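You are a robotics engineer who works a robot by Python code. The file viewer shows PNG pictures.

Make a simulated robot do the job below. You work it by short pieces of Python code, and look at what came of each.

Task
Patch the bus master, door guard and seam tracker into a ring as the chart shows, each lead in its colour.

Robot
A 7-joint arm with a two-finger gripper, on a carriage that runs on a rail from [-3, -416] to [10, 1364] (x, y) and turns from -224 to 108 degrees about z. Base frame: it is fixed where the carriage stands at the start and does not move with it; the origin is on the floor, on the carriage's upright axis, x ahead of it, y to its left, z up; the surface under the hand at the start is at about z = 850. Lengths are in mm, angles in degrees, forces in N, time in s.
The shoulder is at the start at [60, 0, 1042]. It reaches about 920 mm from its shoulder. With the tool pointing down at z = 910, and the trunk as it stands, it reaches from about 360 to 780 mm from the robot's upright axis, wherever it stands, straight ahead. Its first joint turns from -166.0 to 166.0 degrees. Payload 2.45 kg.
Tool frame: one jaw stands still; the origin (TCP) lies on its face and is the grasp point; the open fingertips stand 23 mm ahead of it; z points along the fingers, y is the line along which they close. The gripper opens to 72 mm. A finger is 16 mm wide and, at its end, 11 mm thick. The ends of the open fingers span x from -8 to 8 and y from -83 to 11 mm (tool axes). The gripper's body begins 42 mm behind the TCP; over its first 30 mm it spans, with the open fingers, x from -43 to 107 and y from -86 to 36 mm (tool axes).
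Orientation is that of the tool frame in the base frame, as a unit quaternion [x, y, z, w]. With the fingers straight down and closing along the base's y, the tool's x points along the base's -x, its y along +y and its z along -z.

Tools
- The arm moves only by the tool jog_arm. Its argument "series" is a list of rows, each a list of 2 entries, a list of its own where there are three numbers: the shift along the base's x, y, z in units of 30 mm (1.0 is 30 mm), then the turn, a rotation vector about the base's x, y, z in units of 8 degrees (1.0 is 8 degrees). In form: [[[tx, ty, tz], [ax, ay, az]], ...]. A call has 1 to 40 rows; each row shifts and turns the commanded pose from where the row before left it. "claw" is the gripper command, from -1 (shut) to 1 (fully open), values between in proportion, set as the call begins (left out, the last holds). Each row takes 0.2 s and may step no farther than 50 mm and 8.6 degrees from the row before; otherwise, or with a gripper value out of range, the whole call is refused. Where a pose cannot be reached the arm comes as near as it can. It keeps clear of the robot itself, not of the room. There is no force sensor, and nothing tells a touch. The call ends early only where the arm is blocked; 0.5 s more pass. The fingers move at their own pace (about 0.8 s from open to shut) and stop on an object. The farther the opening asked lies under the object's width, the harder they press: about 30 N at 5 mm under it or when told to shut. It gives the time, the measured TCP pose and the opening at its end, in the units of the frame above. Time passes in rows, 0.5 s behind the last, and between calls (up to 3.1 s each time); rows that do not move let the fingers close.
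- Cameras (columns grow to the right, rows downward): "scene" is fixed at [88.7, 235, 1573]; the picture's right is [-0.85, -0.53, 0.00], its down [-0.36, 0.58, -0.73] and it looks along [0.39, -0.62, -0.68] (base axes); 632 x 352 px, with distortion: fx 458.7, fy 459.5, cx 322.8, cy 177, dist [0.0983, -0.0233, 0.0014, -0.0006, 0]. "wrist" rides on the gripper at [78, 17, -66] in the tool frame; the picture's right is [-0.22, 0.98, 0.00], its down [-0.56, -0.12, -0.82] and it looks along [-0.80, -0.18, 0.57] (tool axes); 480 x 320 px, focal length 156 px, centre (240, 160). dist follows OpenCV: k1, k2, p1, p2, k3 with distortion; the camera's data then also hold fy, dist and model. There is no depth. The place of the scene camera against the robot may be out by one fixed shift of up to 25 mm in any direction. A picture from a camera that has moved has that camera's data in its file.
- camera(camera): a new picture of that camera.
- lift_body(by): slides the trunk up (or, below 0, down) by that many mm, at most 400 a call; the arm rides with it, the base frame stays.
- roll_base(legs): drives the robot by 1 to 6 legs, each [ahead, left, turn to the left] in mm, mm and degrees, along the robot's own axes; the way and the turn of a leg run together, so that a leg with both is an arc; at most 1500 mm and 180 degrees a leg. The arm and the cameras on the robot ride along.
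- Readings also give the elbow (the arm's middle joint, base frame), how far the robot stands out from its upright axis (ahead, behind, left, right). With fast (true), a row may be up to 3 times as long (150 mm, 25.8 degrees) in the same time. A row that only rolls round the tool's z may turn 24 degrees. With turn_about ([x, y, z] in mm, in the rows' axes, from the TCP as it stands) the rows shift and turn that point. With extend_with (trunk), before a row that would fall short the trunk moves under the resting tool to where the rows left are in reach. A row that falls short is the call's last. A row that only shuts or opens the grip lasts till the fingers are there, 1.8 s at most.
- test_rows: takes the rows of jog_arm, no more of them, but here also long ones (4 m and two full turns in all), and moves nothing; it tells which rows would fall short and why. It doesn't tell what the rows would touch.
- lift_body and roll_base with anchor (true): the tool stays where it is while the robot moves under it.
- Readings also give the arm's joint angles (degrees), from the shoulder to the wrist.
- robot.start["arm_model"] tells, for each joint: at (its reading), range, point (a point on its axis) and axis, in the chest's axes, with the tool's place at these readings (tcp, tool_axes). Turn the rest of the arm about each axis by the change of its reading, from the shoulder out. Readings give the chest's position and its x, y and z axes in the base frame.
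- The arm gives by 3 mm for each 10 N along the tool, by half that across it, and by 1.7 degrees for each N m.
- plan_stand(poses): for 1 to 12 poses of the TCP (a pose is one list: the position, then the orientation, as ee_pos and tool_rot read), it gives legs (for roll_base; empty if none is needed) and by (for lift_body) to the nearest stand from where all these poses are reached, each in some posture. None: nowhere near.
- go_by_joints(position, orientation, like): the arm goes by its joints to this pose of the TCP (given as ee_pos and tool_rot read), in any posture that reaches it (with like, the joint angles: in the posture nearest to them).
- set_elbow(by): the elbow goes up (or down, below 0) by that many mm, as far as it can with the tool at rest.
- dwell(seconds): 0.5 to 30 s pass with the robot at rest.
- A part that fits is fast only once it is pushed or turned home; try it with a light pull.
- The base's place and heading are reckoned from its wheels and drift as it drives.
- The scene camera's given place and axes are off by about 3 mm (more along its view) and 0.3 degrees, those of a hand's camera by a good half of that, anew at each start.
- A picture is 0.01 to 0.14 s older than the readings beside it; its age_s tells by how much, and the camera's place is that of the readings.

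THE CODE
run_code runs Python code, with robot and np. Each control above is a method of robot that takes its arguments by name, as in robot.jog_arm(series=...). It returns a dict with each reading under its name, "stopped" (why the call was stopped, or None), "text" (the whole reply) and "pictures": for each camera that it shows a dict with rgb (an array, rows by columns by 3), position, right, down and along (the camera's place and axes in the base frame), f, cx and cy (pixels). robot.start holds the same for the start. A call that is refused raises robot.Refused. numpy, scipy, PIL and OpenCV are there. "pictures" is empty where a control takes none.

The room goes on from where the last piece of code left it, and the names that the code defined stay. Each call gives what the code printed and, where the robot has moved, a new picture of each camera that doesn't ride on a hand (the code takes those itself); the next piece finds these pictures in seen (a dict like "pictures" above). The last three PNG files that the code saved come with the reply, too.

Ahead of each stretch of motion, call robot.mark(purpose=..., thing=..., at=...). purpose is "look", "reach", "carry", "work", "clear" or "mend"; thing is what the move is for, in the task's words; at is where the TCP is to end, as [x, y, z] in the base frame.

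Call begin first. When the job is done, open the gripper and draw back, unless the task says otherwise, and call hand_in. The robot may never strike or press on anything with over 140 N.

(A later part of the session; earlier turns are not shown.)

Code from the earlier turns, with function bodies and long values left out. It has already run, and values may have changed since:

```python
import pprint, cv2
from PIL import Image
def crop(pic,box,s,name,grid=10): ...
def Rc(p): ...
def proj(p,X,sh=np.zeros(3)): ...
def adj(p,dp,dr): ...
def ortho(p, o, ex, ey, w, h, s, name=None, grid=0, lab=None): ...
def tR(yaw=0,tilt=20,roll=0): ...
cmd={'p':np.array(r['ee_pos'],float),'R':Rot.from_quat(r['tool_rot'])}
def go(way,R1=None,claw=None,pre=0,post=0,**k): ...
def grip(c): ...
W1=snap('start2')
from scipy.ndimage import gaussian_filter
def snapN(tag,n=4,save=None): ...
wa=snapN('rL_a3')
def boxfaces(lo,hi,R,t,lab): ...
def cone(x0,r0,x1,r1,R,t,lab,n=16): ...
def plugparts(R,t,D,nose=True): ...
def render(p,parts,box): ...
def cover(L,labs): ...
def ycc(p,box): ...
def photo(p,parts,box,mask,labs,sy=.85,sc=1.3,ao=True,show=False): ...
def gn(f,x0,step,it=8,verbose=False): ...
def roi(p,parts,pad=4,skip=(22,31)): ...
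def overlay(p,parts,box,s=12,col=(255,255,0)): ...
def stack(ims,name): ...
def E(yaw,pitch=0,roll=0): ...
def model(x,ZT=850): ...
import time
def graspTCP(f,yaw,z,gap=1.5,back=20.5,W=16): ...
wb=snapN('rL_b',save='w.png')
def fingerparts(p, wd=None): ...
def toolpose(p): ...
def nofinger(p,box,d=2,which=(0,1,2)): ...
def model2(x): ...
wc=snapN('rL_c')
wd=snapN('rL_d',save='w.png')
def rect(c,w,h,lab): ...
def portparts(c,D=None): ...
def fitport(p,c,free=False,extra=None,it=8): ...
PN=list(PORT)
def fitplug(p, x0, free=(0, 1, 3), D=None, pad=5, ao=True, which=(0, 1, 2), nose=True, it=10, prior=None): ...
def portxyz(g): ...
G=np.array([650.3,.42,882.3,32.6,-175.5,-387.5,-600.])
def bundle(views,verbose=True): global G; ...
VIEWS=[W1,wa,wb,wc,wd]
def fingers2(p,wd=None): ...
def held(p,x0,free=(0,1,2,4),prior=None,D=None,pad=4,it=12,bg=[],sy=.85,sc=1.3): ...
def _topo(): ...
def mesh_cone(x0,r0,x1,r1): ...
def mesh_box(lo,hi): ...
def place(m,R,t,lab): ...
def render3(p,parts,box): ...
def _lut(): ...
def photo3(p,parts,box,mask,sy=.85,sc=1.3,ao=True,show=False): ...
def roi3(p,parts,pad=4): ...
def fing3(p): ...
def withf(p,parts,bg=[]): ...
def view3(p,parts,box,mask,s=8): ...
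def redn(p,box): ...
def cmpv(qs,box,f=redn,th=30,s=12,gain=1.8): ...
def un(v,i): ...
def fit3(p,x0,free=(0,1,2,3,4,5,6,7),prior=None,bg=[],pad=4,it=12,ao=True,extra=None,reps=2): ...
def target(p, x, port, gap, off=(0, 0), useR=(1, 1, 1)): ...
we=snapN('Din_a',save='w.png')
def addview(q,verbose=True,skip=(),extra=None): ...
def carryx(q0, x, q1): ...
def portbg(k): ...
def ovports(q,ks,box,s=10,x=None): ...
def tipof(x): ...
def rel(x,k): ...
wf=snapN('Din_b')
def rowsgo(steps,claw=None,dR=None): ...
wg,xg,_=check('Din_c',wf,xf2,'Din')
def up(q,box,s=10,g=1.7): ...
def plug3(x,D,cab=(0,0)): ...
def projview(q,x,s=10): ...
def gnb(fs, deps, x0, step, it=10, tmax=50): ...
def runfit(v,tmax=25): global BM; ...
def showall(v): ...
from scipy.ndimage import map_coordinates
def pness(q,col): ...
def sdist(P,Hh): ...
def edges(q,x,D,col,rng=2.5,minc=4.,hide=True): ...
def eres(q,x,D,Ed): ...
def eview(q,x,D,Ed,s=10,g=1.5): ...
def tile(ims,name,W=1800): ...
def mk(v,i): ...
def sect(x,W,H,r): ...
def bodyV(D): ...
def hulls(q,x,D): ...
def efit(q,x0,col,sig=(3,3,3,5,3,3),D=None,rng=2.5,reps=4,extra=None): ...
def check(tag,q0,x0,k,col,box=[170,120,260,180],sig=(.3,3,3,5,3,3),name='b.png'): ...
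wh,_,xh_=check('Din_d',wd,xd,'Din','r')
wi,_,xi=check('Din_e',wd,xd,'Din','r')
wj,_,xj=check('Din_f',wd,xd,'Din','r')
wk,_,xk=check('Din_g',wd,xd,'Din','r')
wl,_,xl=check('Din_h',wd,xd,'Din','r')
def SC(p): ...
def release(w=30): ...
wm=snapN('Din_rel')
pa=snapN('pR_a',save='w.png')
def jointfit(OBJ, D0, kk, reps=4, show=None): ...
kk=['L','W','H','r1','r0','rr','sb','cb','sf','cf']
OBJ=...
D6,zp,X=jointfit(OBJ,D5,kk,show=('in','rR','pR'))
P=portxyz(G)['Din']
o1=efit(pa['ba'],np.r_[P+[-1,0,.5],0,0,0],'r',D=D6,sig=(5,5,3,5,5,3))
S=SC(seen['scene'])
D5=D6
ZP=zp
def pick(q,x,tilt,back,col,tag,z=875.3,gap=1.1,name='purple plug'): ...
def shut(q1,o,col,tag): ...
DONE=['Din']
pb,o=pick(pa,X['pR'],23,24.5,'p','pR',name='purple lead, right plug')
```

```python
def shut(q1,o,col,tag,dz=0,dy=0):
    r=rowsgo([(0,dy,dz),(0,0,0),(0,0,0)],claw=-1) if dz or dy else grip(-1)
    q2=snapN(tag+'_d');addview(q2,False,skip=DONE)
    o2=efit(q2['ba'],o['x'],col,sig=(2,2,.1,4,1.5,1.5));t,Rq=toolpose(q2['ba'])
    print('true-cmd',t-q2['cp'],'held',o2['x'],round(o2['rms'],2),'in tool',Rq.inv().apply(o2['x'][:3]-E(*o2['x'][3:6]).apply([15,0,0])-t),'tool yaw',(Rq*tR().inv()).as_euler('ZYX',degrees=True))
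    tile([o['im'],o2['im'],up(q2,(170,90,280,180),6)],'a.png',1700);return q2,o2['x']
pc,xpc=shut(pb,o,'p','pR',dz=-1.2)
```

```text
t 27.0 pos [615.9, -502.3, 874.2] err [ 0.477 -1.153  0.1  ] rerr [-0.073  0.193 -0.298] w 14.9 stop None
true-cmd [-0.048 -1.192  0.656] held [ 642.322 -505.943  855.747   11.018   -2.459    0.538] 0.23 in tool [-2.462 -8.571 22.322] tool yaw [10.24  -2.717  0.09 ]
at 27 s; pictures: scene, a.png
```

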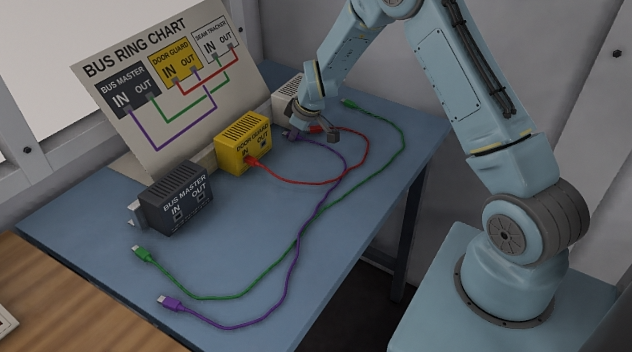

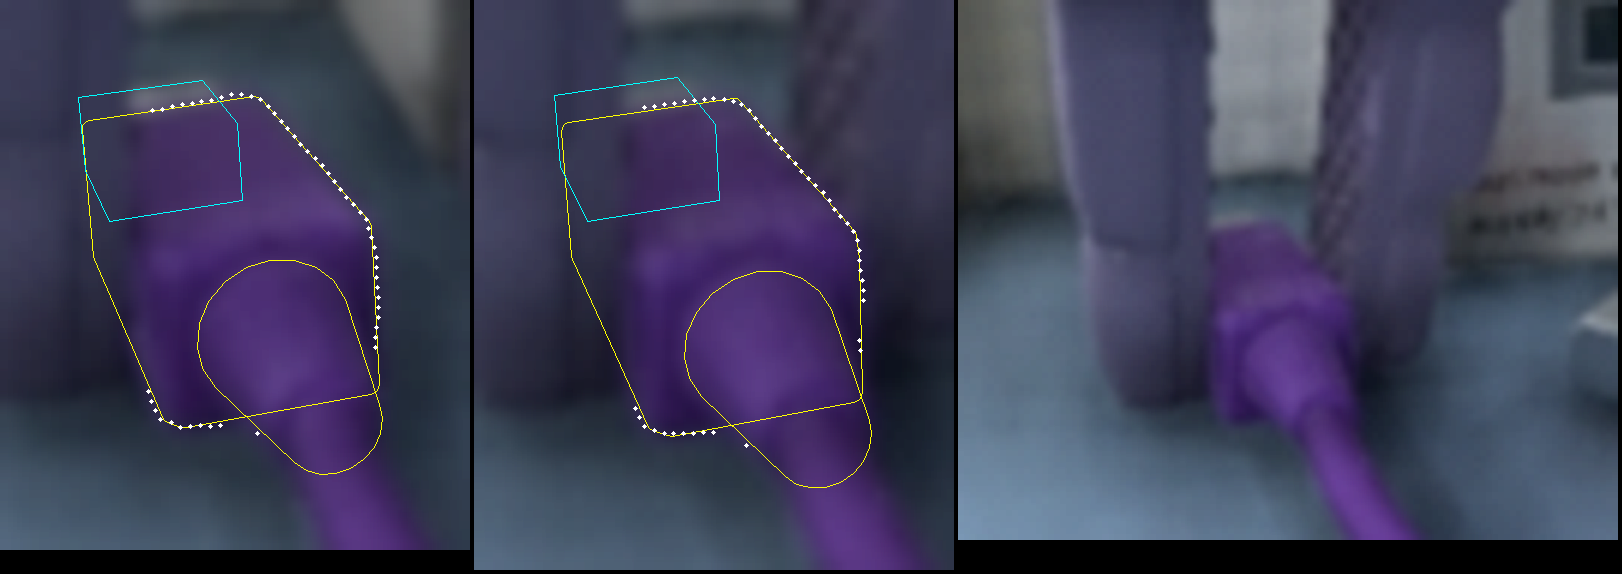

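```python
def carry(q,x,k,via,name,off=(.3,.8),gap=6,vmax=26,rspan=(.05,.8),lag=(-1.3,-.2,-.3)):
    p1,R1,t,Rq=target(q['ba'],x,portxyz(G)[k],gap,off)
    p1=p1-np.array(lag);print('goal',p1,(R1*tR().inv()).as_euler('ZYX',degrees=True))
    robot.mark(purpose='carry',thing=name,at=list(map(float,p1)))
    r=go(via(cmd['p'].copy(),p1)+[p1+[-12,0,.3],p1],R1,vmax=vmax,rspan=rspan);print(r['joint angles'],r['elbow'])
o=efit(pc['ba'],[642,-506,ZP,10.8,0,0],'p',sig=(2,2,.05,3,.05,.05));xp0=o['x'];print(xp0,o['rms'])
def chk(tag,q0,x0,k,col,name='b.png'):
    q=snapN(tag);addview(q,False,skip=DONE+[k]);t=toolpose(adj(q,q['d'][:3],q['d'][3:]))[0];print('true-cmd',t-q['cp'],list(q['ports']))
    x=carryx(q0['ba'],x0,q['ba']);print('carried',x,'tip',rel(x,k))
    s=(.05,3,3,5,3,3)
    o0=efit(q0['ba'],x0,col,sig=s);x1=carryx(q0['ba'],o0['x'],q['ba'])
    o=efit(q['ba'],x1,col,sig=s);print('fit    ',o['x'],'tip',rel(o['x'],k),round(o['rms'],2),'\n  slip',o['x']-x1,'tip slip',rel(o['x'],k)-rel(x1,k))
    tile([o['im'],ovports(q['ba'],PN,[185,115,265,180],8)],name,1850);return q,x,o['x']
carry(pc,xp0,'Dout',lambda c,p:[c+[-6,0,10],c+[-20,14,26],[p[0]-20,p[1]-14,p[2]+3]],'purple lead to door guard OUT')
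pd,xa_,xb_=chk('Dout_a',pc,xp0,'Dout','p')
Image.fromarray(pd['rgb']).resize((1440,960),Image.BICUBIC).rotate(180).save('w.png')
```

```text
[ 640.812 -506.066  855.672   10.189   -0.005   -0.   ] 0.39714463080643475
goal [ 606.275 -409.105  903.529] [-0.299 -2.711  0.09 ]
t 29.1 pos [605.7, -409.6, 902.8] err [-0.575 -0.495 -0.729] rerr [-0.292 -0.02   0.137] w 14.9 stop None
[5.6, 39.3, -3.4, 110.3, 29.0, 10.8, -40.6] [343.5, -369.4, 1330.8]
true-cmd [-0.193  0.019  0.333] ['Sin', 'Sout']
carried [ 630.286 -417.546  884.904   -0.089    0.086   -0.134] tip [-5.039  0.441  1.605]
fit     [ 630.383 -417.096  885.781    1.251   -3.182    1.334] tip [-4.967  1.172  3.166] 0.2 
  slip [-0.001 -0.086  0.051  0.132 -0.849 -0.082] tip slip [-0.01  -0.059  0.229]
at 29 s; pictures: scene, b.png, w.png
```

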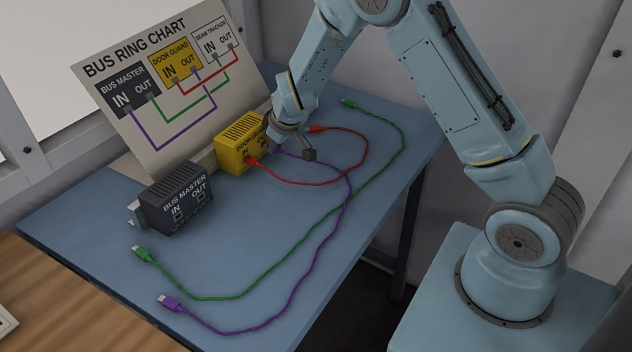

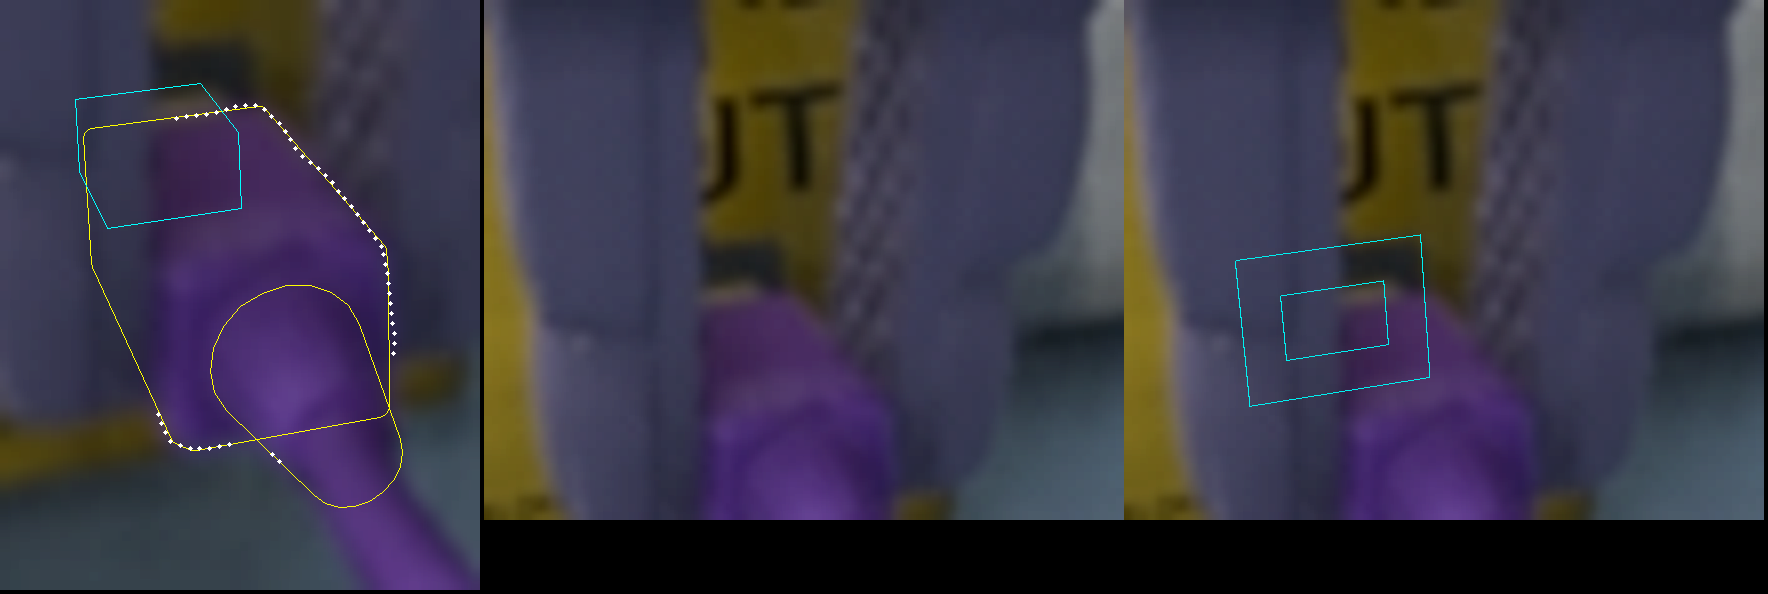

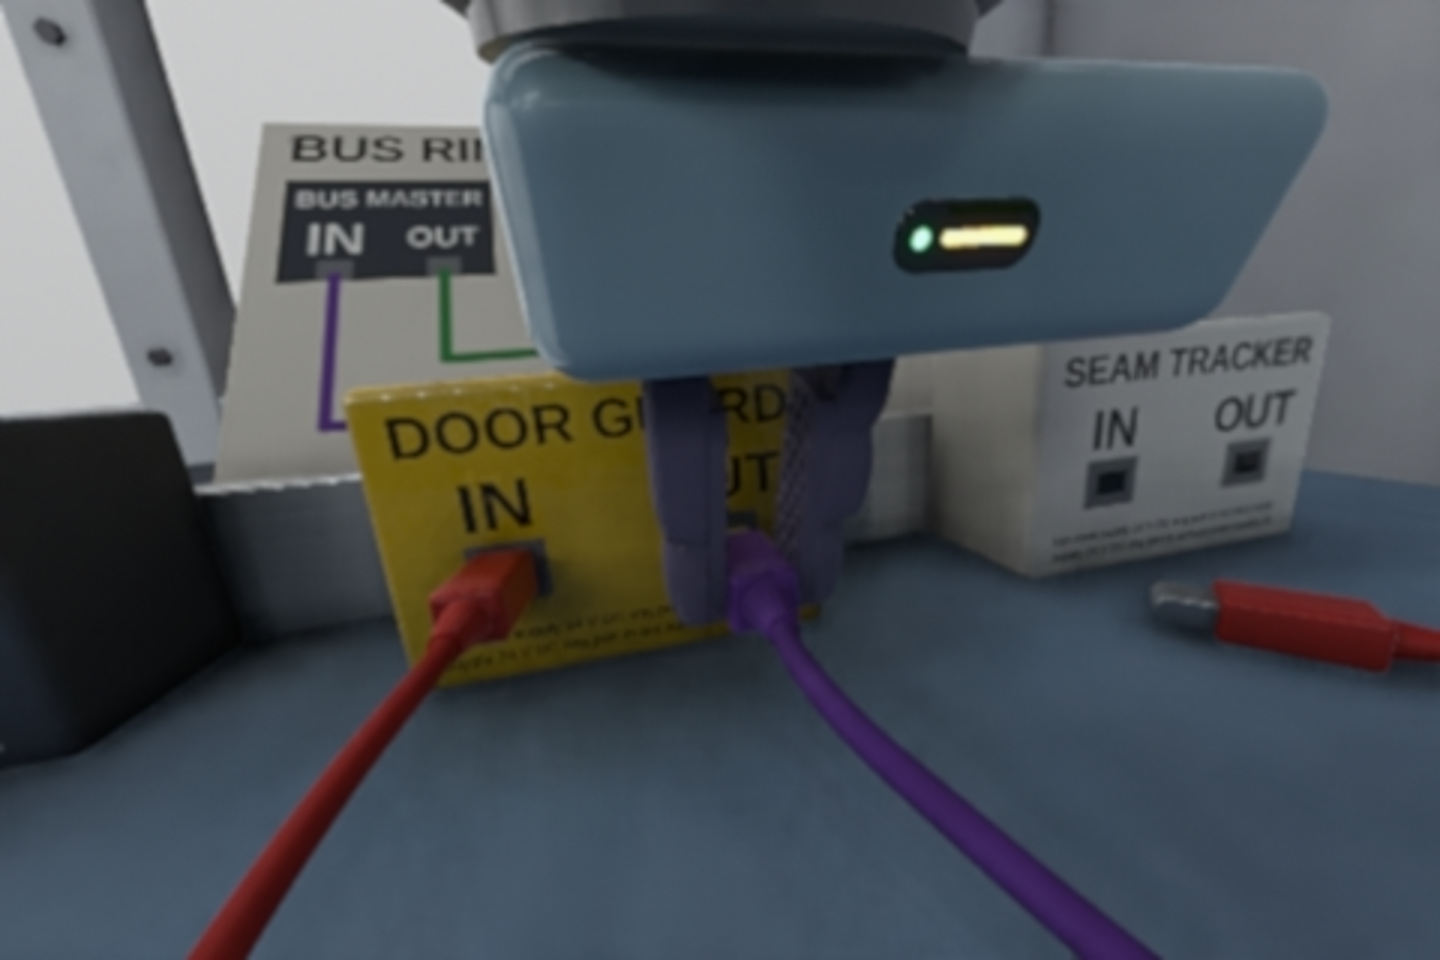

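```python
P=portxyz(G)['Din']
o=efit(pd['ba'],np.r_[P+[-.5,0,.5],0,0,0],'r',sig=(.05,3,3,5,5,3));print(o['x'],o['x'][:3]-P,o['sd'],o['rms'])
o3=efit(pb['ba'],X['rR'],'r',sig=(3,3,3,5,3,3));print(o3['x'],o3['rms'])
o4=efit(pd['ba'],X['rR'],'r',sig=(3,3,3,5,3,3));print(o4['x'],o4['rms'])
tile([o['im'],up(pd,(215,130,245,155),24,2.2),up(pd,(55,100,105,135),18,1.8),up(pb,(110,70,165,115),16,1.8)],'a.png',1850)
tile([o3['im'],o4['im']],'b.png',1850)
```

```text
[ 647.078 -354.109  884.127   -5.604    0.498   -0.185] [-0.502 -0.312  0.846] [0.05  0.128 0.113 0.403 0.358 0.835] 0.17061062783995765
[ 603.224 -552.702  856.606   42.352   -1.041   -0.602] 0.1454597633189191
[ 604.98  -554.499  855.461   41.56    -0.446   -2.189] 0.14141468713825528
at 29 s; pictures: a.png, b.png
```

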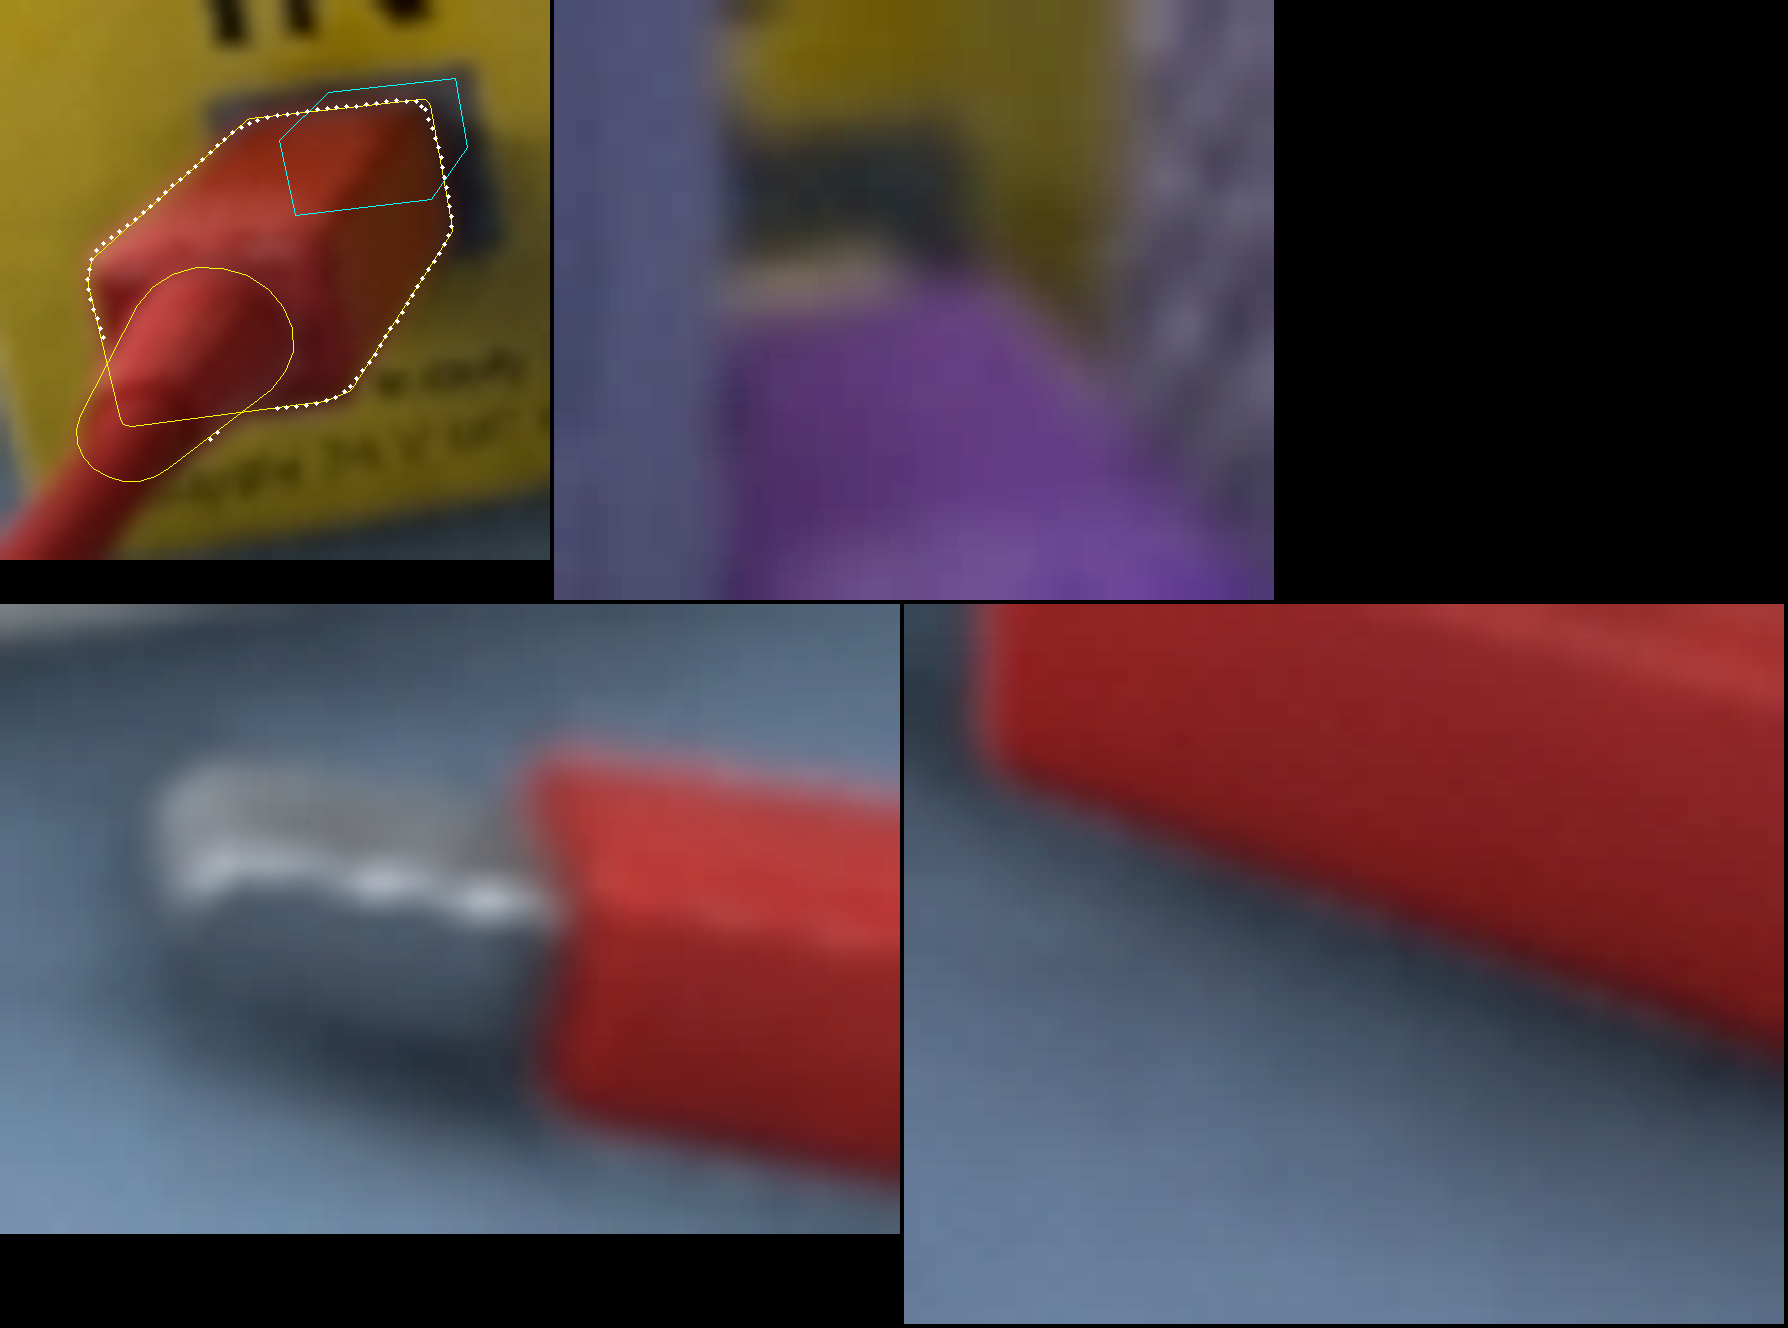

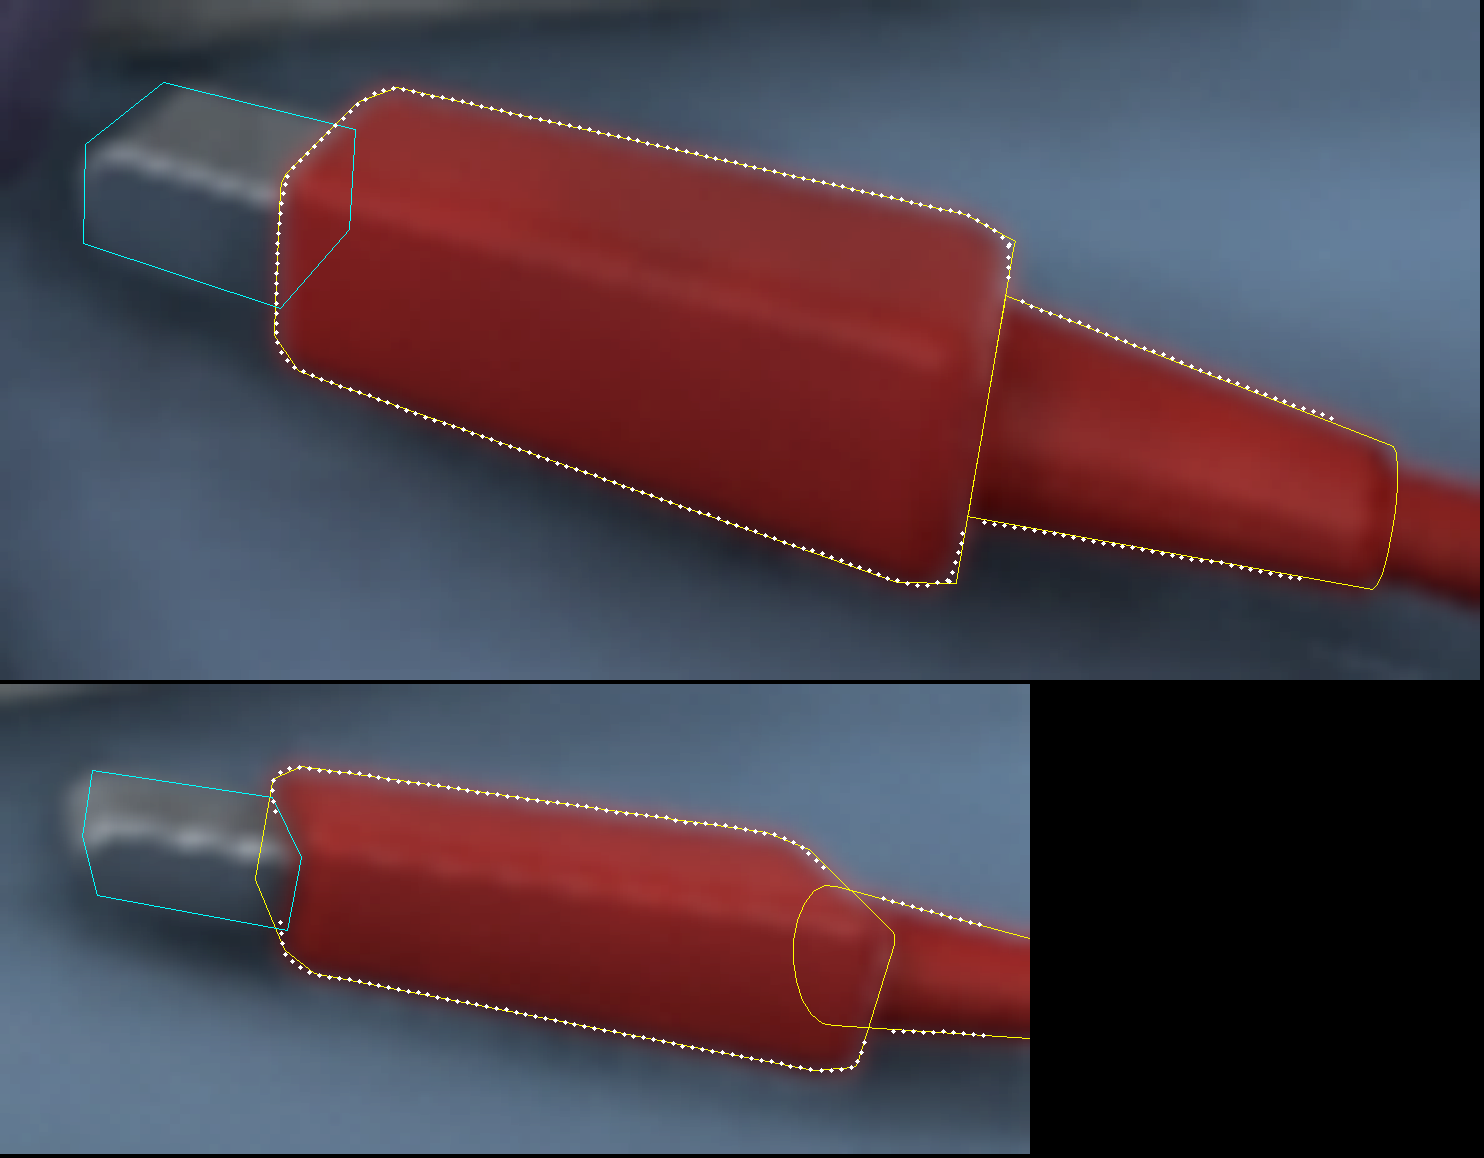

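```python
for q in(pa,pb,pc):
    o=efit(q['ba'],[641.3,-506.5,ZP,10,0,0],'p',sig=(.05,3,3,5,5,3));print(q['tag'],o['x'],o['rms'],toolpose(q['ba'])[0])
for q in(wa,wb,wc,wd):
    o=efit(q['ba'],[516.2,-224.7,ZP,12,0,0],'r',sig=(.05,3,3,5,5,3));print(q['tag'],o['x'],o['rms'])
im=ortho(pd['ba'],(portxyz(G)['Dout'][0]-6.3,-400,900),(0,-1,0),(0,0,-1),35,30,25,None,2);Image.fromarray(np.clip(np.array(im)*2.,0,255).astype(np.uint8)).save('a.png');print(portxyz(G)['Dout'])
```

```text
pR_a [ 641.301 -505.215  855.825   10.987   -2.648    0.935] 0.18471119792833332 [ 612.465 -500.969  898.411]
pR_c [ 641.298 -507.581  856.04     9.559   -1.836    1.321] 0.16610549427502683 [ 614.45  -502.726  875.582]
pR_d [ 641.3   -505.617  856.381   11.371   -2.943    1.724] 0.14339171691538824 [ 615.402 -502.344  874.695]
rL_a3 [ 516.199 -224.941  854.826   10.321    2.323    0.371] 0.22510041426422456
rL_b [ 516.196 -224.544  855.194   11.273    1.83     1.468] 0.2224289238150558
rL_c [ 516.196 -225.525  855.336   10.308    2.05     1.941] 0.27613702604714385
rL_d [ 516.196 -223.799  855.336   15.075    1.046    1.639] 0.4707019462230966
[ 647.322 -418.037  883.281]
at 29 s; pictures: a.png
```

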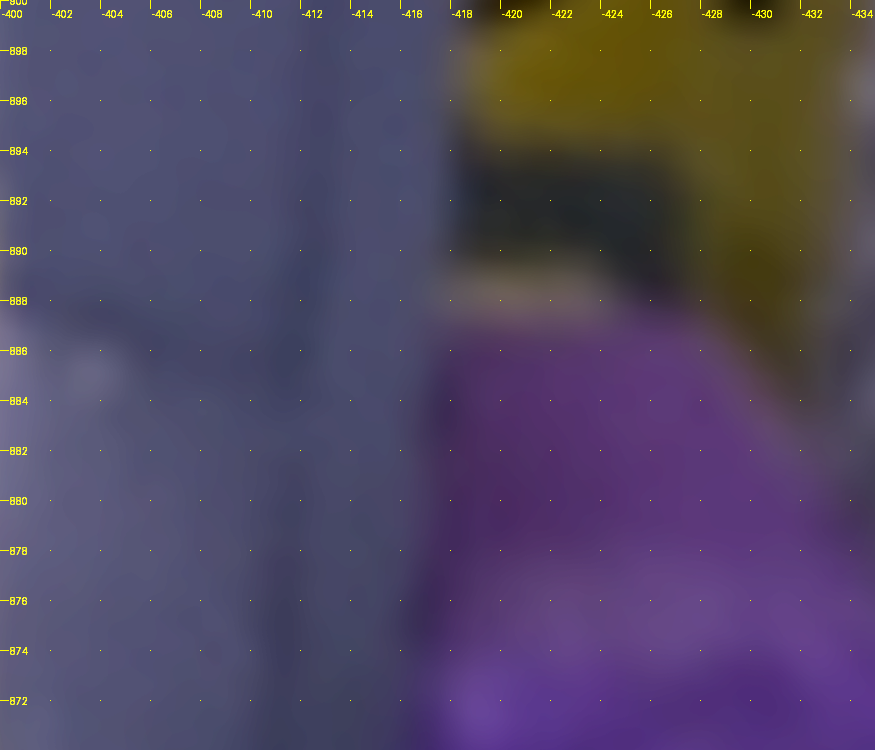

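```python
def start(d,dR=None,depth=6.5,name='',gap=5):
    d=np.array(d,float);steps=[np.r_[2,d*.65],np.r_[1.5,d*.35]]
    if dR is not None:
        tipv=np.array([36.,-8.5,-19]);steps[0]=steps[0]+tipv-dR.apply(tipv)
    rest=gap+depth-3.5;n=int(np.ceil(rest/2.8));steps+=[np.r_[rest/n,0,0]]*n
    robot.mark(purpose='work',thing=name,at=list(map(float,cmd['p']+[gap+12,d[0],d[1]])))
    return rowsgo(steps,dR=dR)
start((.2,-2.1),E(0,1.5),name='purple plug into door guard OUT')
pe,xa_,xb_=chk('Dout_b',pc,xp0,'Dout','p')
```

```text
t 30.3 pos [616.6, -409.4, 904.9] err [-1.685 -0.495  2.536] rerr [-0.04   0.007  0.072] w 14.9 stop None
true-cmd [-1.371 -0.296  0.9  ] ['Sin', 'Sout']
carried [ 640.607 -417.558  883.593   -0.189    1.674    0.122] tip [ 5.306  0.516 -0.032]
fit     [ 640.716 -416.932  884.695    1.679   -2.46     1.671] tip [5.397 1.533 1.935] 0.19 
  slip [-0.002  0.156  0.299  0.675 -1.67  -0.045] tip slip [-0.017  0.297  0.648]
at 30 s; pictures: scene, b.png
```

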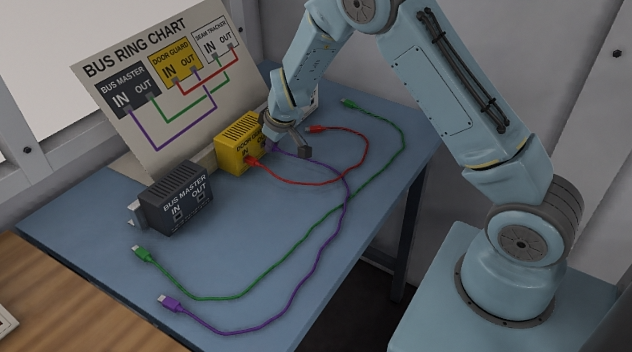

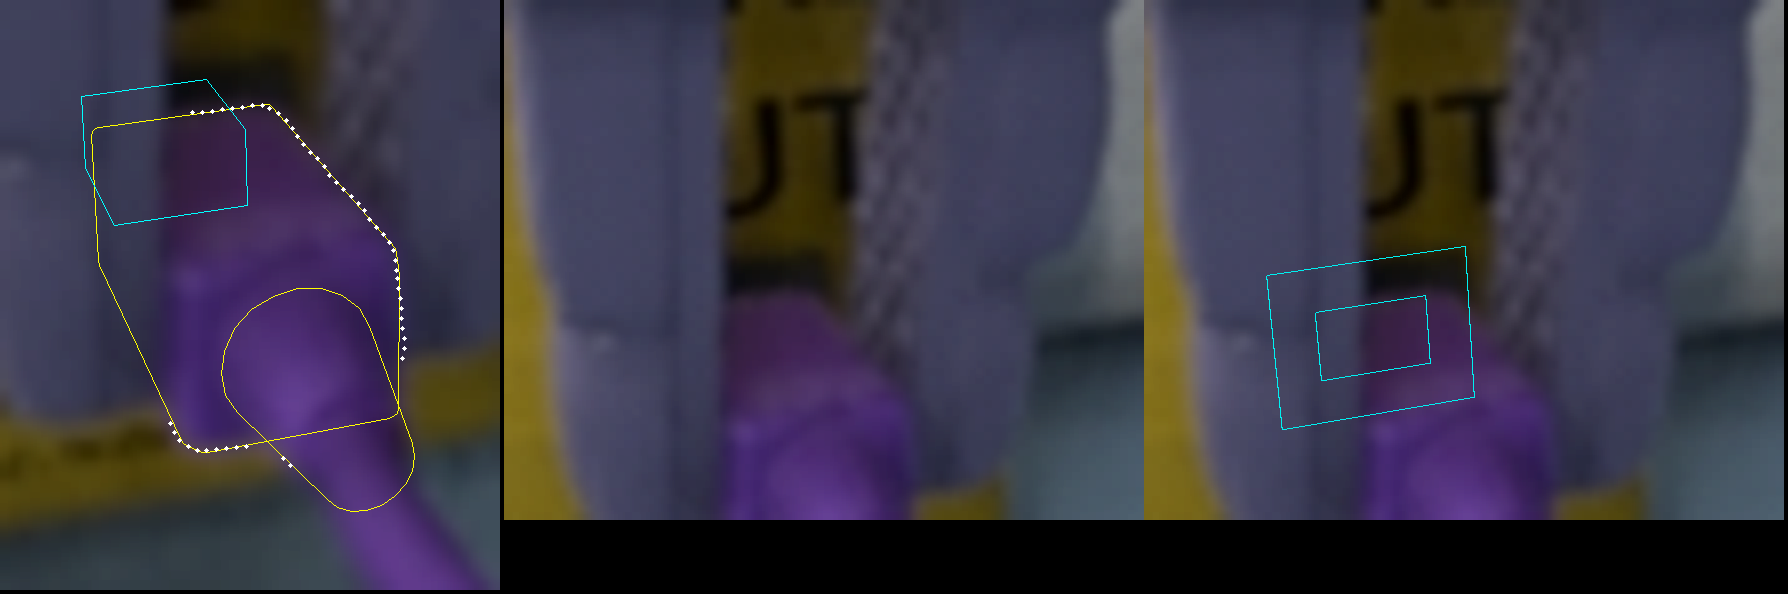

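```python
r=rowsgo([(3,0,.2),(3,0,.1),(2.5,0,0),(2,0,0),(1.5,0,0)])
pf,xa_,xb_=chk('Dout_c',pc,xp0,'Dout','p')
```

```text
t 31.3 pos [624.2, -409.0, 903.5] err [-6.085 -0.095  0.836] rerr [-0.109  0.592 -0.174] w 14.9 stop None
true-cmd [-7.373  0.192  0.92 ] ['Sin', 'Sout']
carried [ 646.369 -417.232  883.713   -0.402    2.16    -0.069] tip [11.043  0.819 -0.052]
fit     [ 646.492 -417.069  883.983    0.688   -0.587    0.835] tip [11.17   1.212  0.794] 0.16 
  slip [-0.002 -0.326 -0.577 -0.113 -0.304 -0.695] tip slip [ 0.    -0.35  -0.513]
at 31 s; pictures: scene, b.png
```

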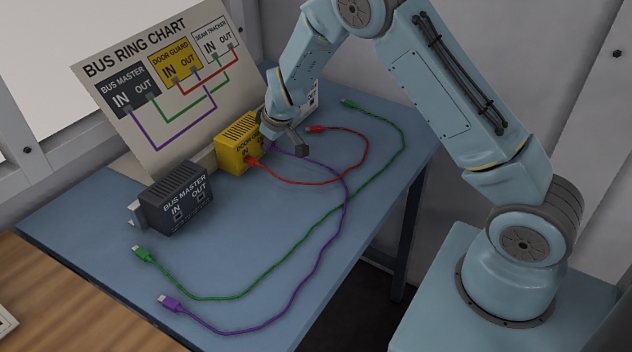

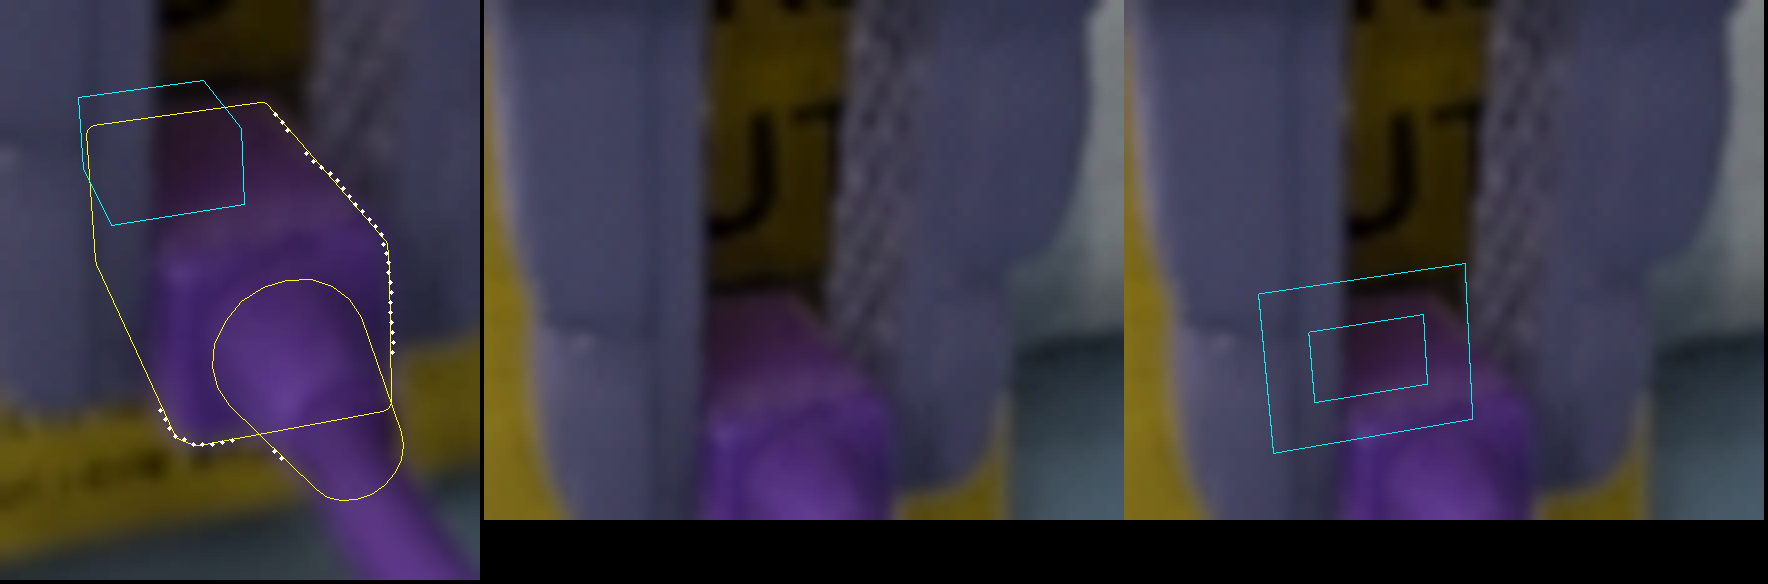

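```python
def pn(col): return lambda q,box:pness(q,col)[box[1]:box[3],box[0]:box[2]].astype(np.float32)
stack([cmpv([pd,pe,pf],(200,100,245,155),pn('p'),24,10,2.2)],'a.png')
# lettering landmarks
LM={}
for b,i in(('M',4),('D',5),('S',6)):
    for nm,dy,z,w,h in(('t1',42,924,30,18),('t2',0,924,30,18),('t3',-42,924,30,18),('in',32.2,903.5,28,18),('out',-32.2,903.5,42,18),('s1',36,859,40,13),('s2',-36,859,40,13)):
        LM[b+nm]=dict(y=G[i]+dy,z=z,w=w,h=h,ref=None,res=1e9)
def facex(y): return G[0]+np.radians(G[1])*(y+400)
def patch(q,L,dy=0,dz=0,s=2.):
    u,v=np.meshgrid(np.arange(-L['w']/2,L['w']/2,1/s),np.arange(-L['h']/2,L['h']/2,1/s));Y=L['y']+dy+u;X=np.stack([facex(Y),Y,L['z']+dz+v],-1)
    m=proj(q,X.reshape(-1,3)).reshape(*u.shape,2).astype(np.float32);return m
def vis(q,L):
    c=np.array([facex(L['y']),L['y'],L['z']])
    if (c-q['position'])@q['along']<30: return None
    m=patch(q,L);
    if m[...,0].min()<3 or m[...,0].max()>476 or m[...,1].min()<3 or m[...,1].max()>316:return None
    if 'occ' not in q:
        box=np.array([0,0,480,320]);ok=nofinger(q,box,3);ok&=~(cv2.dilate(((pness(q,'r')>38)|(pness(q,'p')>22)|((pness(q,'g')>14)&(q['rgb'][...,1].astype(int)-q['rgb'][...,0]>14))).astype(np.uint8),np.ones((7,7),np.uint8))>0);q['occ']=ok.astype(np.float32)
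    ok=cv2.remap(q['occ'],m[...,0],m[...,1],cv2.INTER_LINEAR)>.99
    du=np.linalg.norm(m[:,-1]-m[:,0],axis=-1).mean()/L['w'];dv=np.linalg.norm(m[-1]-m[0],axis=-1).mean()/L['h']
    return ok,1/du,1/dv
def gray(q):
    if 'g' not in q:q['g']=cv2.cvtColor(q['rgb'],cv2.COLOR_RGB2GRAY).astype(np.float32)
    return q['g']
def samp(q,L,dy=0,dz=0):
    m=patch(q,L,dy,dz);return map_coordinates(gray(q),[m[...,1],m[...,0]],order=1)
def setrefs(views):
    for k,L in LM.items():
        if L['ref'] is not None: continue
        best=None
        for q in views:
            o=vis(q['ba'],L)
            if o and o[0].mean()>.97 and (best is None or o[1]*o[2]<best[0]):best=(o[1]*o[2],q,o)
        if best and best[0]<2.5: L['ref']=samp(best[1]['ba'],L);L['ro']=best[2];L['from']=best[1]['tag']
def matchlm(q):
    b=q['ba'];q['lm']=q.get('lm',{})
    for k,L in LM.items():
        if L['ref'] is None or k in q['lm']: continue
        o=vis(b,L)
        if not o or o[0].mean()<.6 or o[1]>2.2: continue
        ok=o[0]&L['ro'][0];su=[np.sqrt(max(o[i]**2-L['ro'][i]**2,0))*1.8+.01 for i in(2,1)];sv=[np.sqrt(max(L['ro'][i]**2-o[i]**2,0))*1.8+.01 for i in(2,1)]
        hp=lambda I:I-gaussian_filter(I,8)
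        A=gaussian_filter(L['ref'],su);yy,xx=np.mgrid[-1:1:A.shape[0]*1j,-1:1:A.shape[1]*1j];B=np.array([A[ok],(A*xx)[ok],np.ones(ok.sum()),xx[ok],yy[ok],(xx*xx)[ok]]).T;Q,_=np.linalg.qr(B);Q0,_=np.linalg.qr(B[:,2:])
        def f(d):
            y=gaussian_filter(samp(b,L,*d),sv)[ok];y=y-Q0@(Q0.T@y);y/=np.linalg.norm(y);return y-Q@(Q.T@y)
        d,rms,_=gn(f,[0,0],[.25,.25],8);c=1-np.sum(f(d)**2)
        if c>.8 and np.abs(d).max()<2.5:
            y=L['y']+d[0];q['lm'][k]=proj(b,[facex(y),y,L['z']+d[1]])
setrefs(VIEWS[1:]);print({k:L.get('from') for k,L in LM.items()})
for q in VIEWS[1:]: matchlm(q)
print({q['tag']:len(q.get('lm',{})) for q in VIEWS})
```

```text
{'Mt1': None, 'Mt2': None, 'Mt3': None, 'Min': None, 'Mout': None, 'Ms1': None, 'Ms2': 'Din_e', 'Dt1': 'Dout_c', 'Dt2': 'pR_d', 'Dt3': None, 'Din': 'Dout_c', 'Dout': 'pR_a', 'Ds1': 'pR_d', 'Ds2': 'pR_d', 'St1': 'Din_h', 'St2': 'Din_h', 'St3': 'Dout_c', 'Sin': 'Dout_c', 'Sout': 'pR_a', 'Ss1': 'Dout_c', 'Ss2': 'pR_d'}
{'start2': 0, 'rL_a3': 5, 'rL_b': 3, 'rL_c': 0, 'rL_d': 0, 'Din_a': 4, 'Din_b': 5, 'Din_c': 4, 'Din_d': 10, 'Din_e': 10, 'Din_f': 8, 'Din_g': 8, 'Din_h': 8, 'Din_rel': 7, 'pR_a': 10, 'pR_c': 7, 'pR_d': 7, 'Dout_a': 11, 'Dout_b': 10, 'Dout_c': 10}
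at 31 s; pictures: a.png
```

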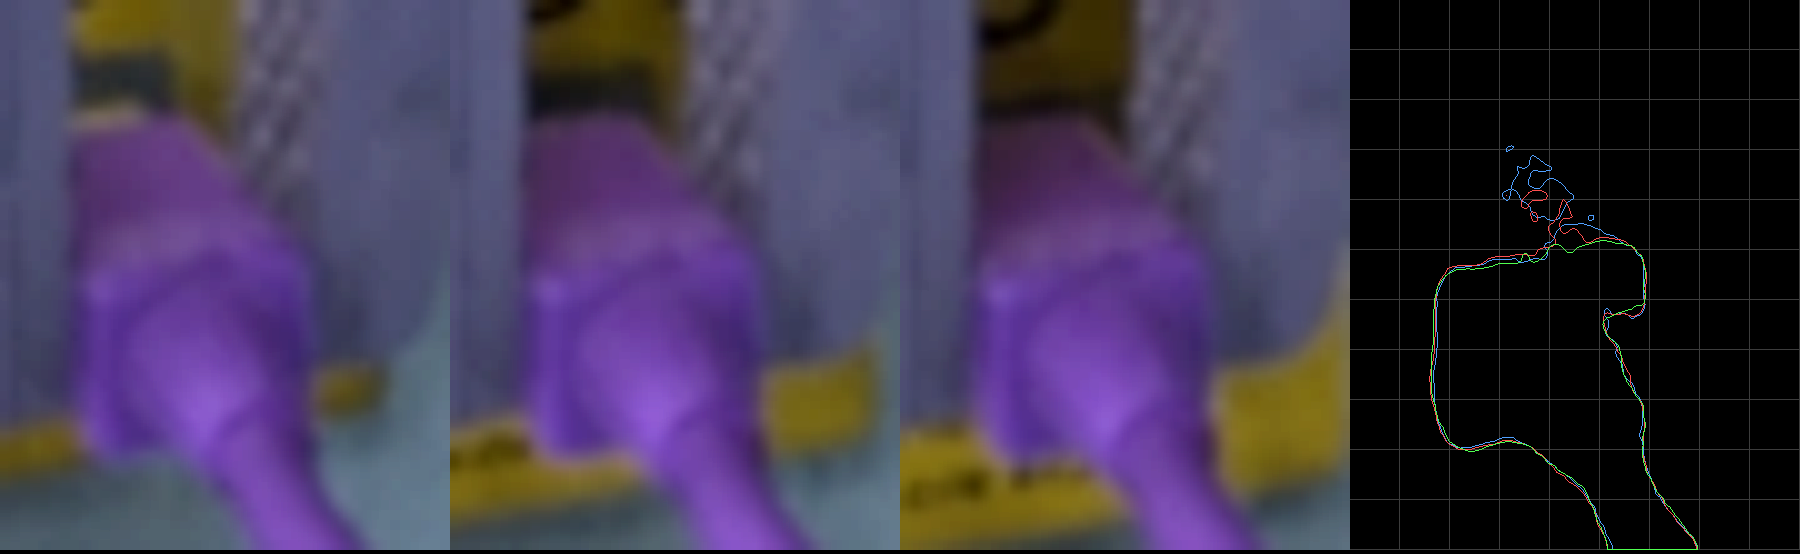

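```python
EXT=np.zeros(6)
def bundle(views,verbose=True):
    global G,EXT
    lk=[k for k in LM if sum(k in q.get('lm',{}) for q in views)>=1];n=len(views);nl=len(lk);i0=13+2*nl
    def f_view(x,i):
        q=views[i];g=x[:7];e=x[7:13];d=x[i0+6*i:i0+6*i+6];P=portxyz(g);Rq=Rc(q)
        c={k:q[k] for k in('position','right','down','along','f','cx','cy')};c=adj(c,d[:3]+Rq@e[:3],d[3:]+Rq@e[3:]);X=[];U=[];s=[]
        for k,o in q.get('ports',{}).items():
            if o:X.append(P[k]);U.append(o['uv']);s.append(.12+.12*(o['frac']<.8)+.15*(q is W1))
        for k,uv in q.get('lm',{}).items():
            j=13+2*lk.index(k);y=LM[k]['y']+x[j];X.append([g[0]+np.radians(g[1])*(y+400),y,LM[k]['z']+x[j+1]]);U.append(uv);s.append(.15)
        r=((np.atleast_2d(proj(c,X))-np.array(U))/np.array(s)[:,None]).ravel() if X else np.zeros(0)
        return np.r_[d[:3]/.7,d[3:]/.1,r/(1+(r/2.5)**2)**.25]
    fs=[(lambda x,i=i:f_view(x,i)) for i in range(n)]+[lambda x:np.r_[x[7:10]/1.2,x[10:13]/.15,x[13:i0]/2]]
    deps=[list(range(13))+[13+2*lk.index(k)+a for k in q.get('lm',{}) for a in(0,1)]+list(range(i0+6*i,i0+6*i+6)) for i,q in enumerate(views)]+[range(7,i0)]
    x=np.r_[G,EXT,np.ravel([LM[k].get('d',[0,0]) for k in lk]),np.ravel([q.get('d',np.zeros(6)) for q in views])]
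    for it in range(4):
        H=np.zeros((len(x),len(x)));g=np.zeros(len(x));cost=0;m=0
        for f,dp in zip(fs,deps):
            dp=list(dp);r=f(x);J=[]
            for j in dp: y=x.copy();y[j]+=1e-4;J.append((f(y)-r)/1e-4)
            J=np.array(J);H[np.ix_(dp,dp)]+=J@J.T;g[dp]+=J@r;cost+=r@r;m+=len(r)
        dx=-np.linalg.solve(H+1e-6*np.eye(len(x)),g);x=x+dx
        if np.abs(dx).max()<.02:break
    G=x[:7];EXT=e=x[7:13]
    for j,k in enumerate(lk):LM[k]['d']=x[13+2*j:15+2*j]
    for i,q in enumerate(views):
        d=x[i0+6*i:i0+6*i+6];Rq=Rc(q);old=q.pop('ba',{});q['ba']=adj(q,d[:3]+Rq@e[:3],d[3:]+Rq@e[3:]);q['d']=d
        for k in('occ','g'):
            if k in old:q['ba'][k]=old[k]
    if verbose:print('cost',round(cost),m-len(x),'G',G,'ext',e)
def addview(q,verbose=False,skip=()):
    q['ports']={}
    for k,c in portxyz(G).items():
        if k in skip: continue
        o=fitport(q,c)
        if o and o['rms']<3:q['ports'][k]=o
    if not any(q is v for v in VIEWS):VIEWS.append(q)
    bundle(VIEWS,False);setrefs([q]);matchlm(q);bundle(VIEWS,verbose)
t0=time.time();bundle(VIEWS);print(time.time()-t0)
print({k:L.get('d') for k,L in LM.items()})
def tcmd(q): return toolpose(adj(q,q['d'][:3],q['d'][3:]))[0]-q['cp']
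o=efit(wd['ba'],[516,-224,ZP,15,0,0],'r',sig=(2,2,3,3,3,3));print(o['x'])
D7,zp,X=jointfit(OBJ[:4],D5,['L','W','H']);ZP=zp
xr0=efit(wd['ba'],np.r_[X['rL'][0]-.3,-224,ZP,15,0,0],'r',sig=(.05,3,3,5,3,3))['x']
xp0=efit(pc['ba'],np.r_[X['pR'][0]+.1,-506,ZP,11,0,0],'p',sig=(.05,3,3,5,3,3))['x']
for q in(wf,wg,wh,wi,wj,wk,wl):print(q['tag'],tcmd(q),rel(carryx(wd['ba'],xr0,q['ba']),'Din'))
for q in(pd,pe,pf):print(q['tag'],tcmd(q),rel(carryx(pc['ba'],xp0,q['ba']),'Dout'))
```

```text
cost 78 383 G [ 647.407    0.288  883.283   32.066 -175.774 -386.018 -596.581] ext [-0.338  0.142 -0.131  0.045  0.059  0.013]
0.7540171146392822
{'Mt1': None, 'Mt2': None, 'Mt3': None, 'Min': None, 'Mout': None, 'Ms1': None, 'Ms2': array([ 0.27 , -0.124]), 'Dt1': array([-0.589,  0.015]), 'Dt2': array([-0.002, -0.021]), 'Dt3': None, 'Din': array([-0.571,  0.027]), 'Dout': array([-0.003, -0.032]), 'Ds1': array([-0.086,  0.037]), 'Ds2': array([0.162, 0.079]), 'St1': array([ 0.142, -0.056]), 'St2': array([ 0.309, -0.031]), 'St3': array([ 0.258, -0.199]), 'Sin': array([-0.038, -0.067]), 'Sout': array([0.202, 0.09 ]), 'Ss1': array([0.004, 0.173]), 'Ss2': array([0.255, 0.161])}
[ 512.893 -223.671  856.412   14.772    3.558    0.271]
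{'L': 29.37, 'W': 15.44, 'H': 12.51} z 855.8978802325814 [0.49, 0.53, 0.8, 0.45, 0.44, 0.45, 0.52, 0.48, 0.41, 0.32, 0.32, 0.48, 0.41, 0.33, 0.33, 0.83]
rL [ 515.712 -224.667  855.885   11.461    0.085    0.031]
pL [546.302  -3.825 855.89    8.84   -0.052   0.007]
pR [ 640.577 -505.382  855.877   10.443   -0.014    0.079]
rR [ 604.257 -553.381  855.94    40.605    0.015   -0.067]
Din_b [-2.158 -0.28  -0.647] [ 1.081 -3.199 -1.651]
Din_c [-8.971 -0.16   0.04 ] [ 1.766 -2.398 -1.057]
Din_d [ 0.407  0.884 -0.46 ] [ 1.948  0.408 -0.733]
Din_e [-1.523  0.817  1.095] [7.027 0.733 0.811]
Din_f [-5.629  0.624  0.124] [12.1    0.637  0.551]
Din_g [-7.127  0.439  0.029] [12.847  0.6    0.461]
Din_h [ 1.969  0.308 -0.294] [12.933  0.583  0.582]
Dout_a [-0.198 -0.008  0.346] [-5.187  1.268  2.965]
Dout_b [-1.446 -0.18   1.08 ] [5.052 1.396 1.488]
Dout_c [-7.063 -0.289  0.849] [11.261  1.112  1.314]
at 31 s; pictures: none, as the robot has not moved
```

```python
def tug(name,by=10.):
    robot.mark(purpose='work',thing='light pull on '+name,at=list(map(float,cmd['p']+[-by,0,0])))
    return rowsgo([(-by*.43,0,0),(-by*.35,0,0),(-by*.22,0,0)])
def depth(tag,q0,x0,k):
    q=snapN(tag);addview(q,False,skip=DONE+[k]);tp=rel(carryx(q0['ba'],x0,q['ba']),k);print(tag,'true-cmd',tcmd(q),'tip',tp,len(q['ports']),len(q['lm']));return q,tp
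tug('purple plug in door guard OUT',10.2)
pg,tp=depth('Dout_d',pc,xp0,'Dout')
stack([cmpv([pf,pg],(200,100,245,155),pn('p'),24,10,2.2)],'a.png')
```

```text
t 32.2 pos [623.9, -409.1, 903.0] err [ 3.815 -0.195  0.336] rerr [-0.287 -0.217  0.142] w 14.9 stop None
Dout_d true-cmd [ 2.799 -0.408  0.424] tip [11.205  1.084  1.391] 2 10
at 32 s; pictures: scene, a.png
```

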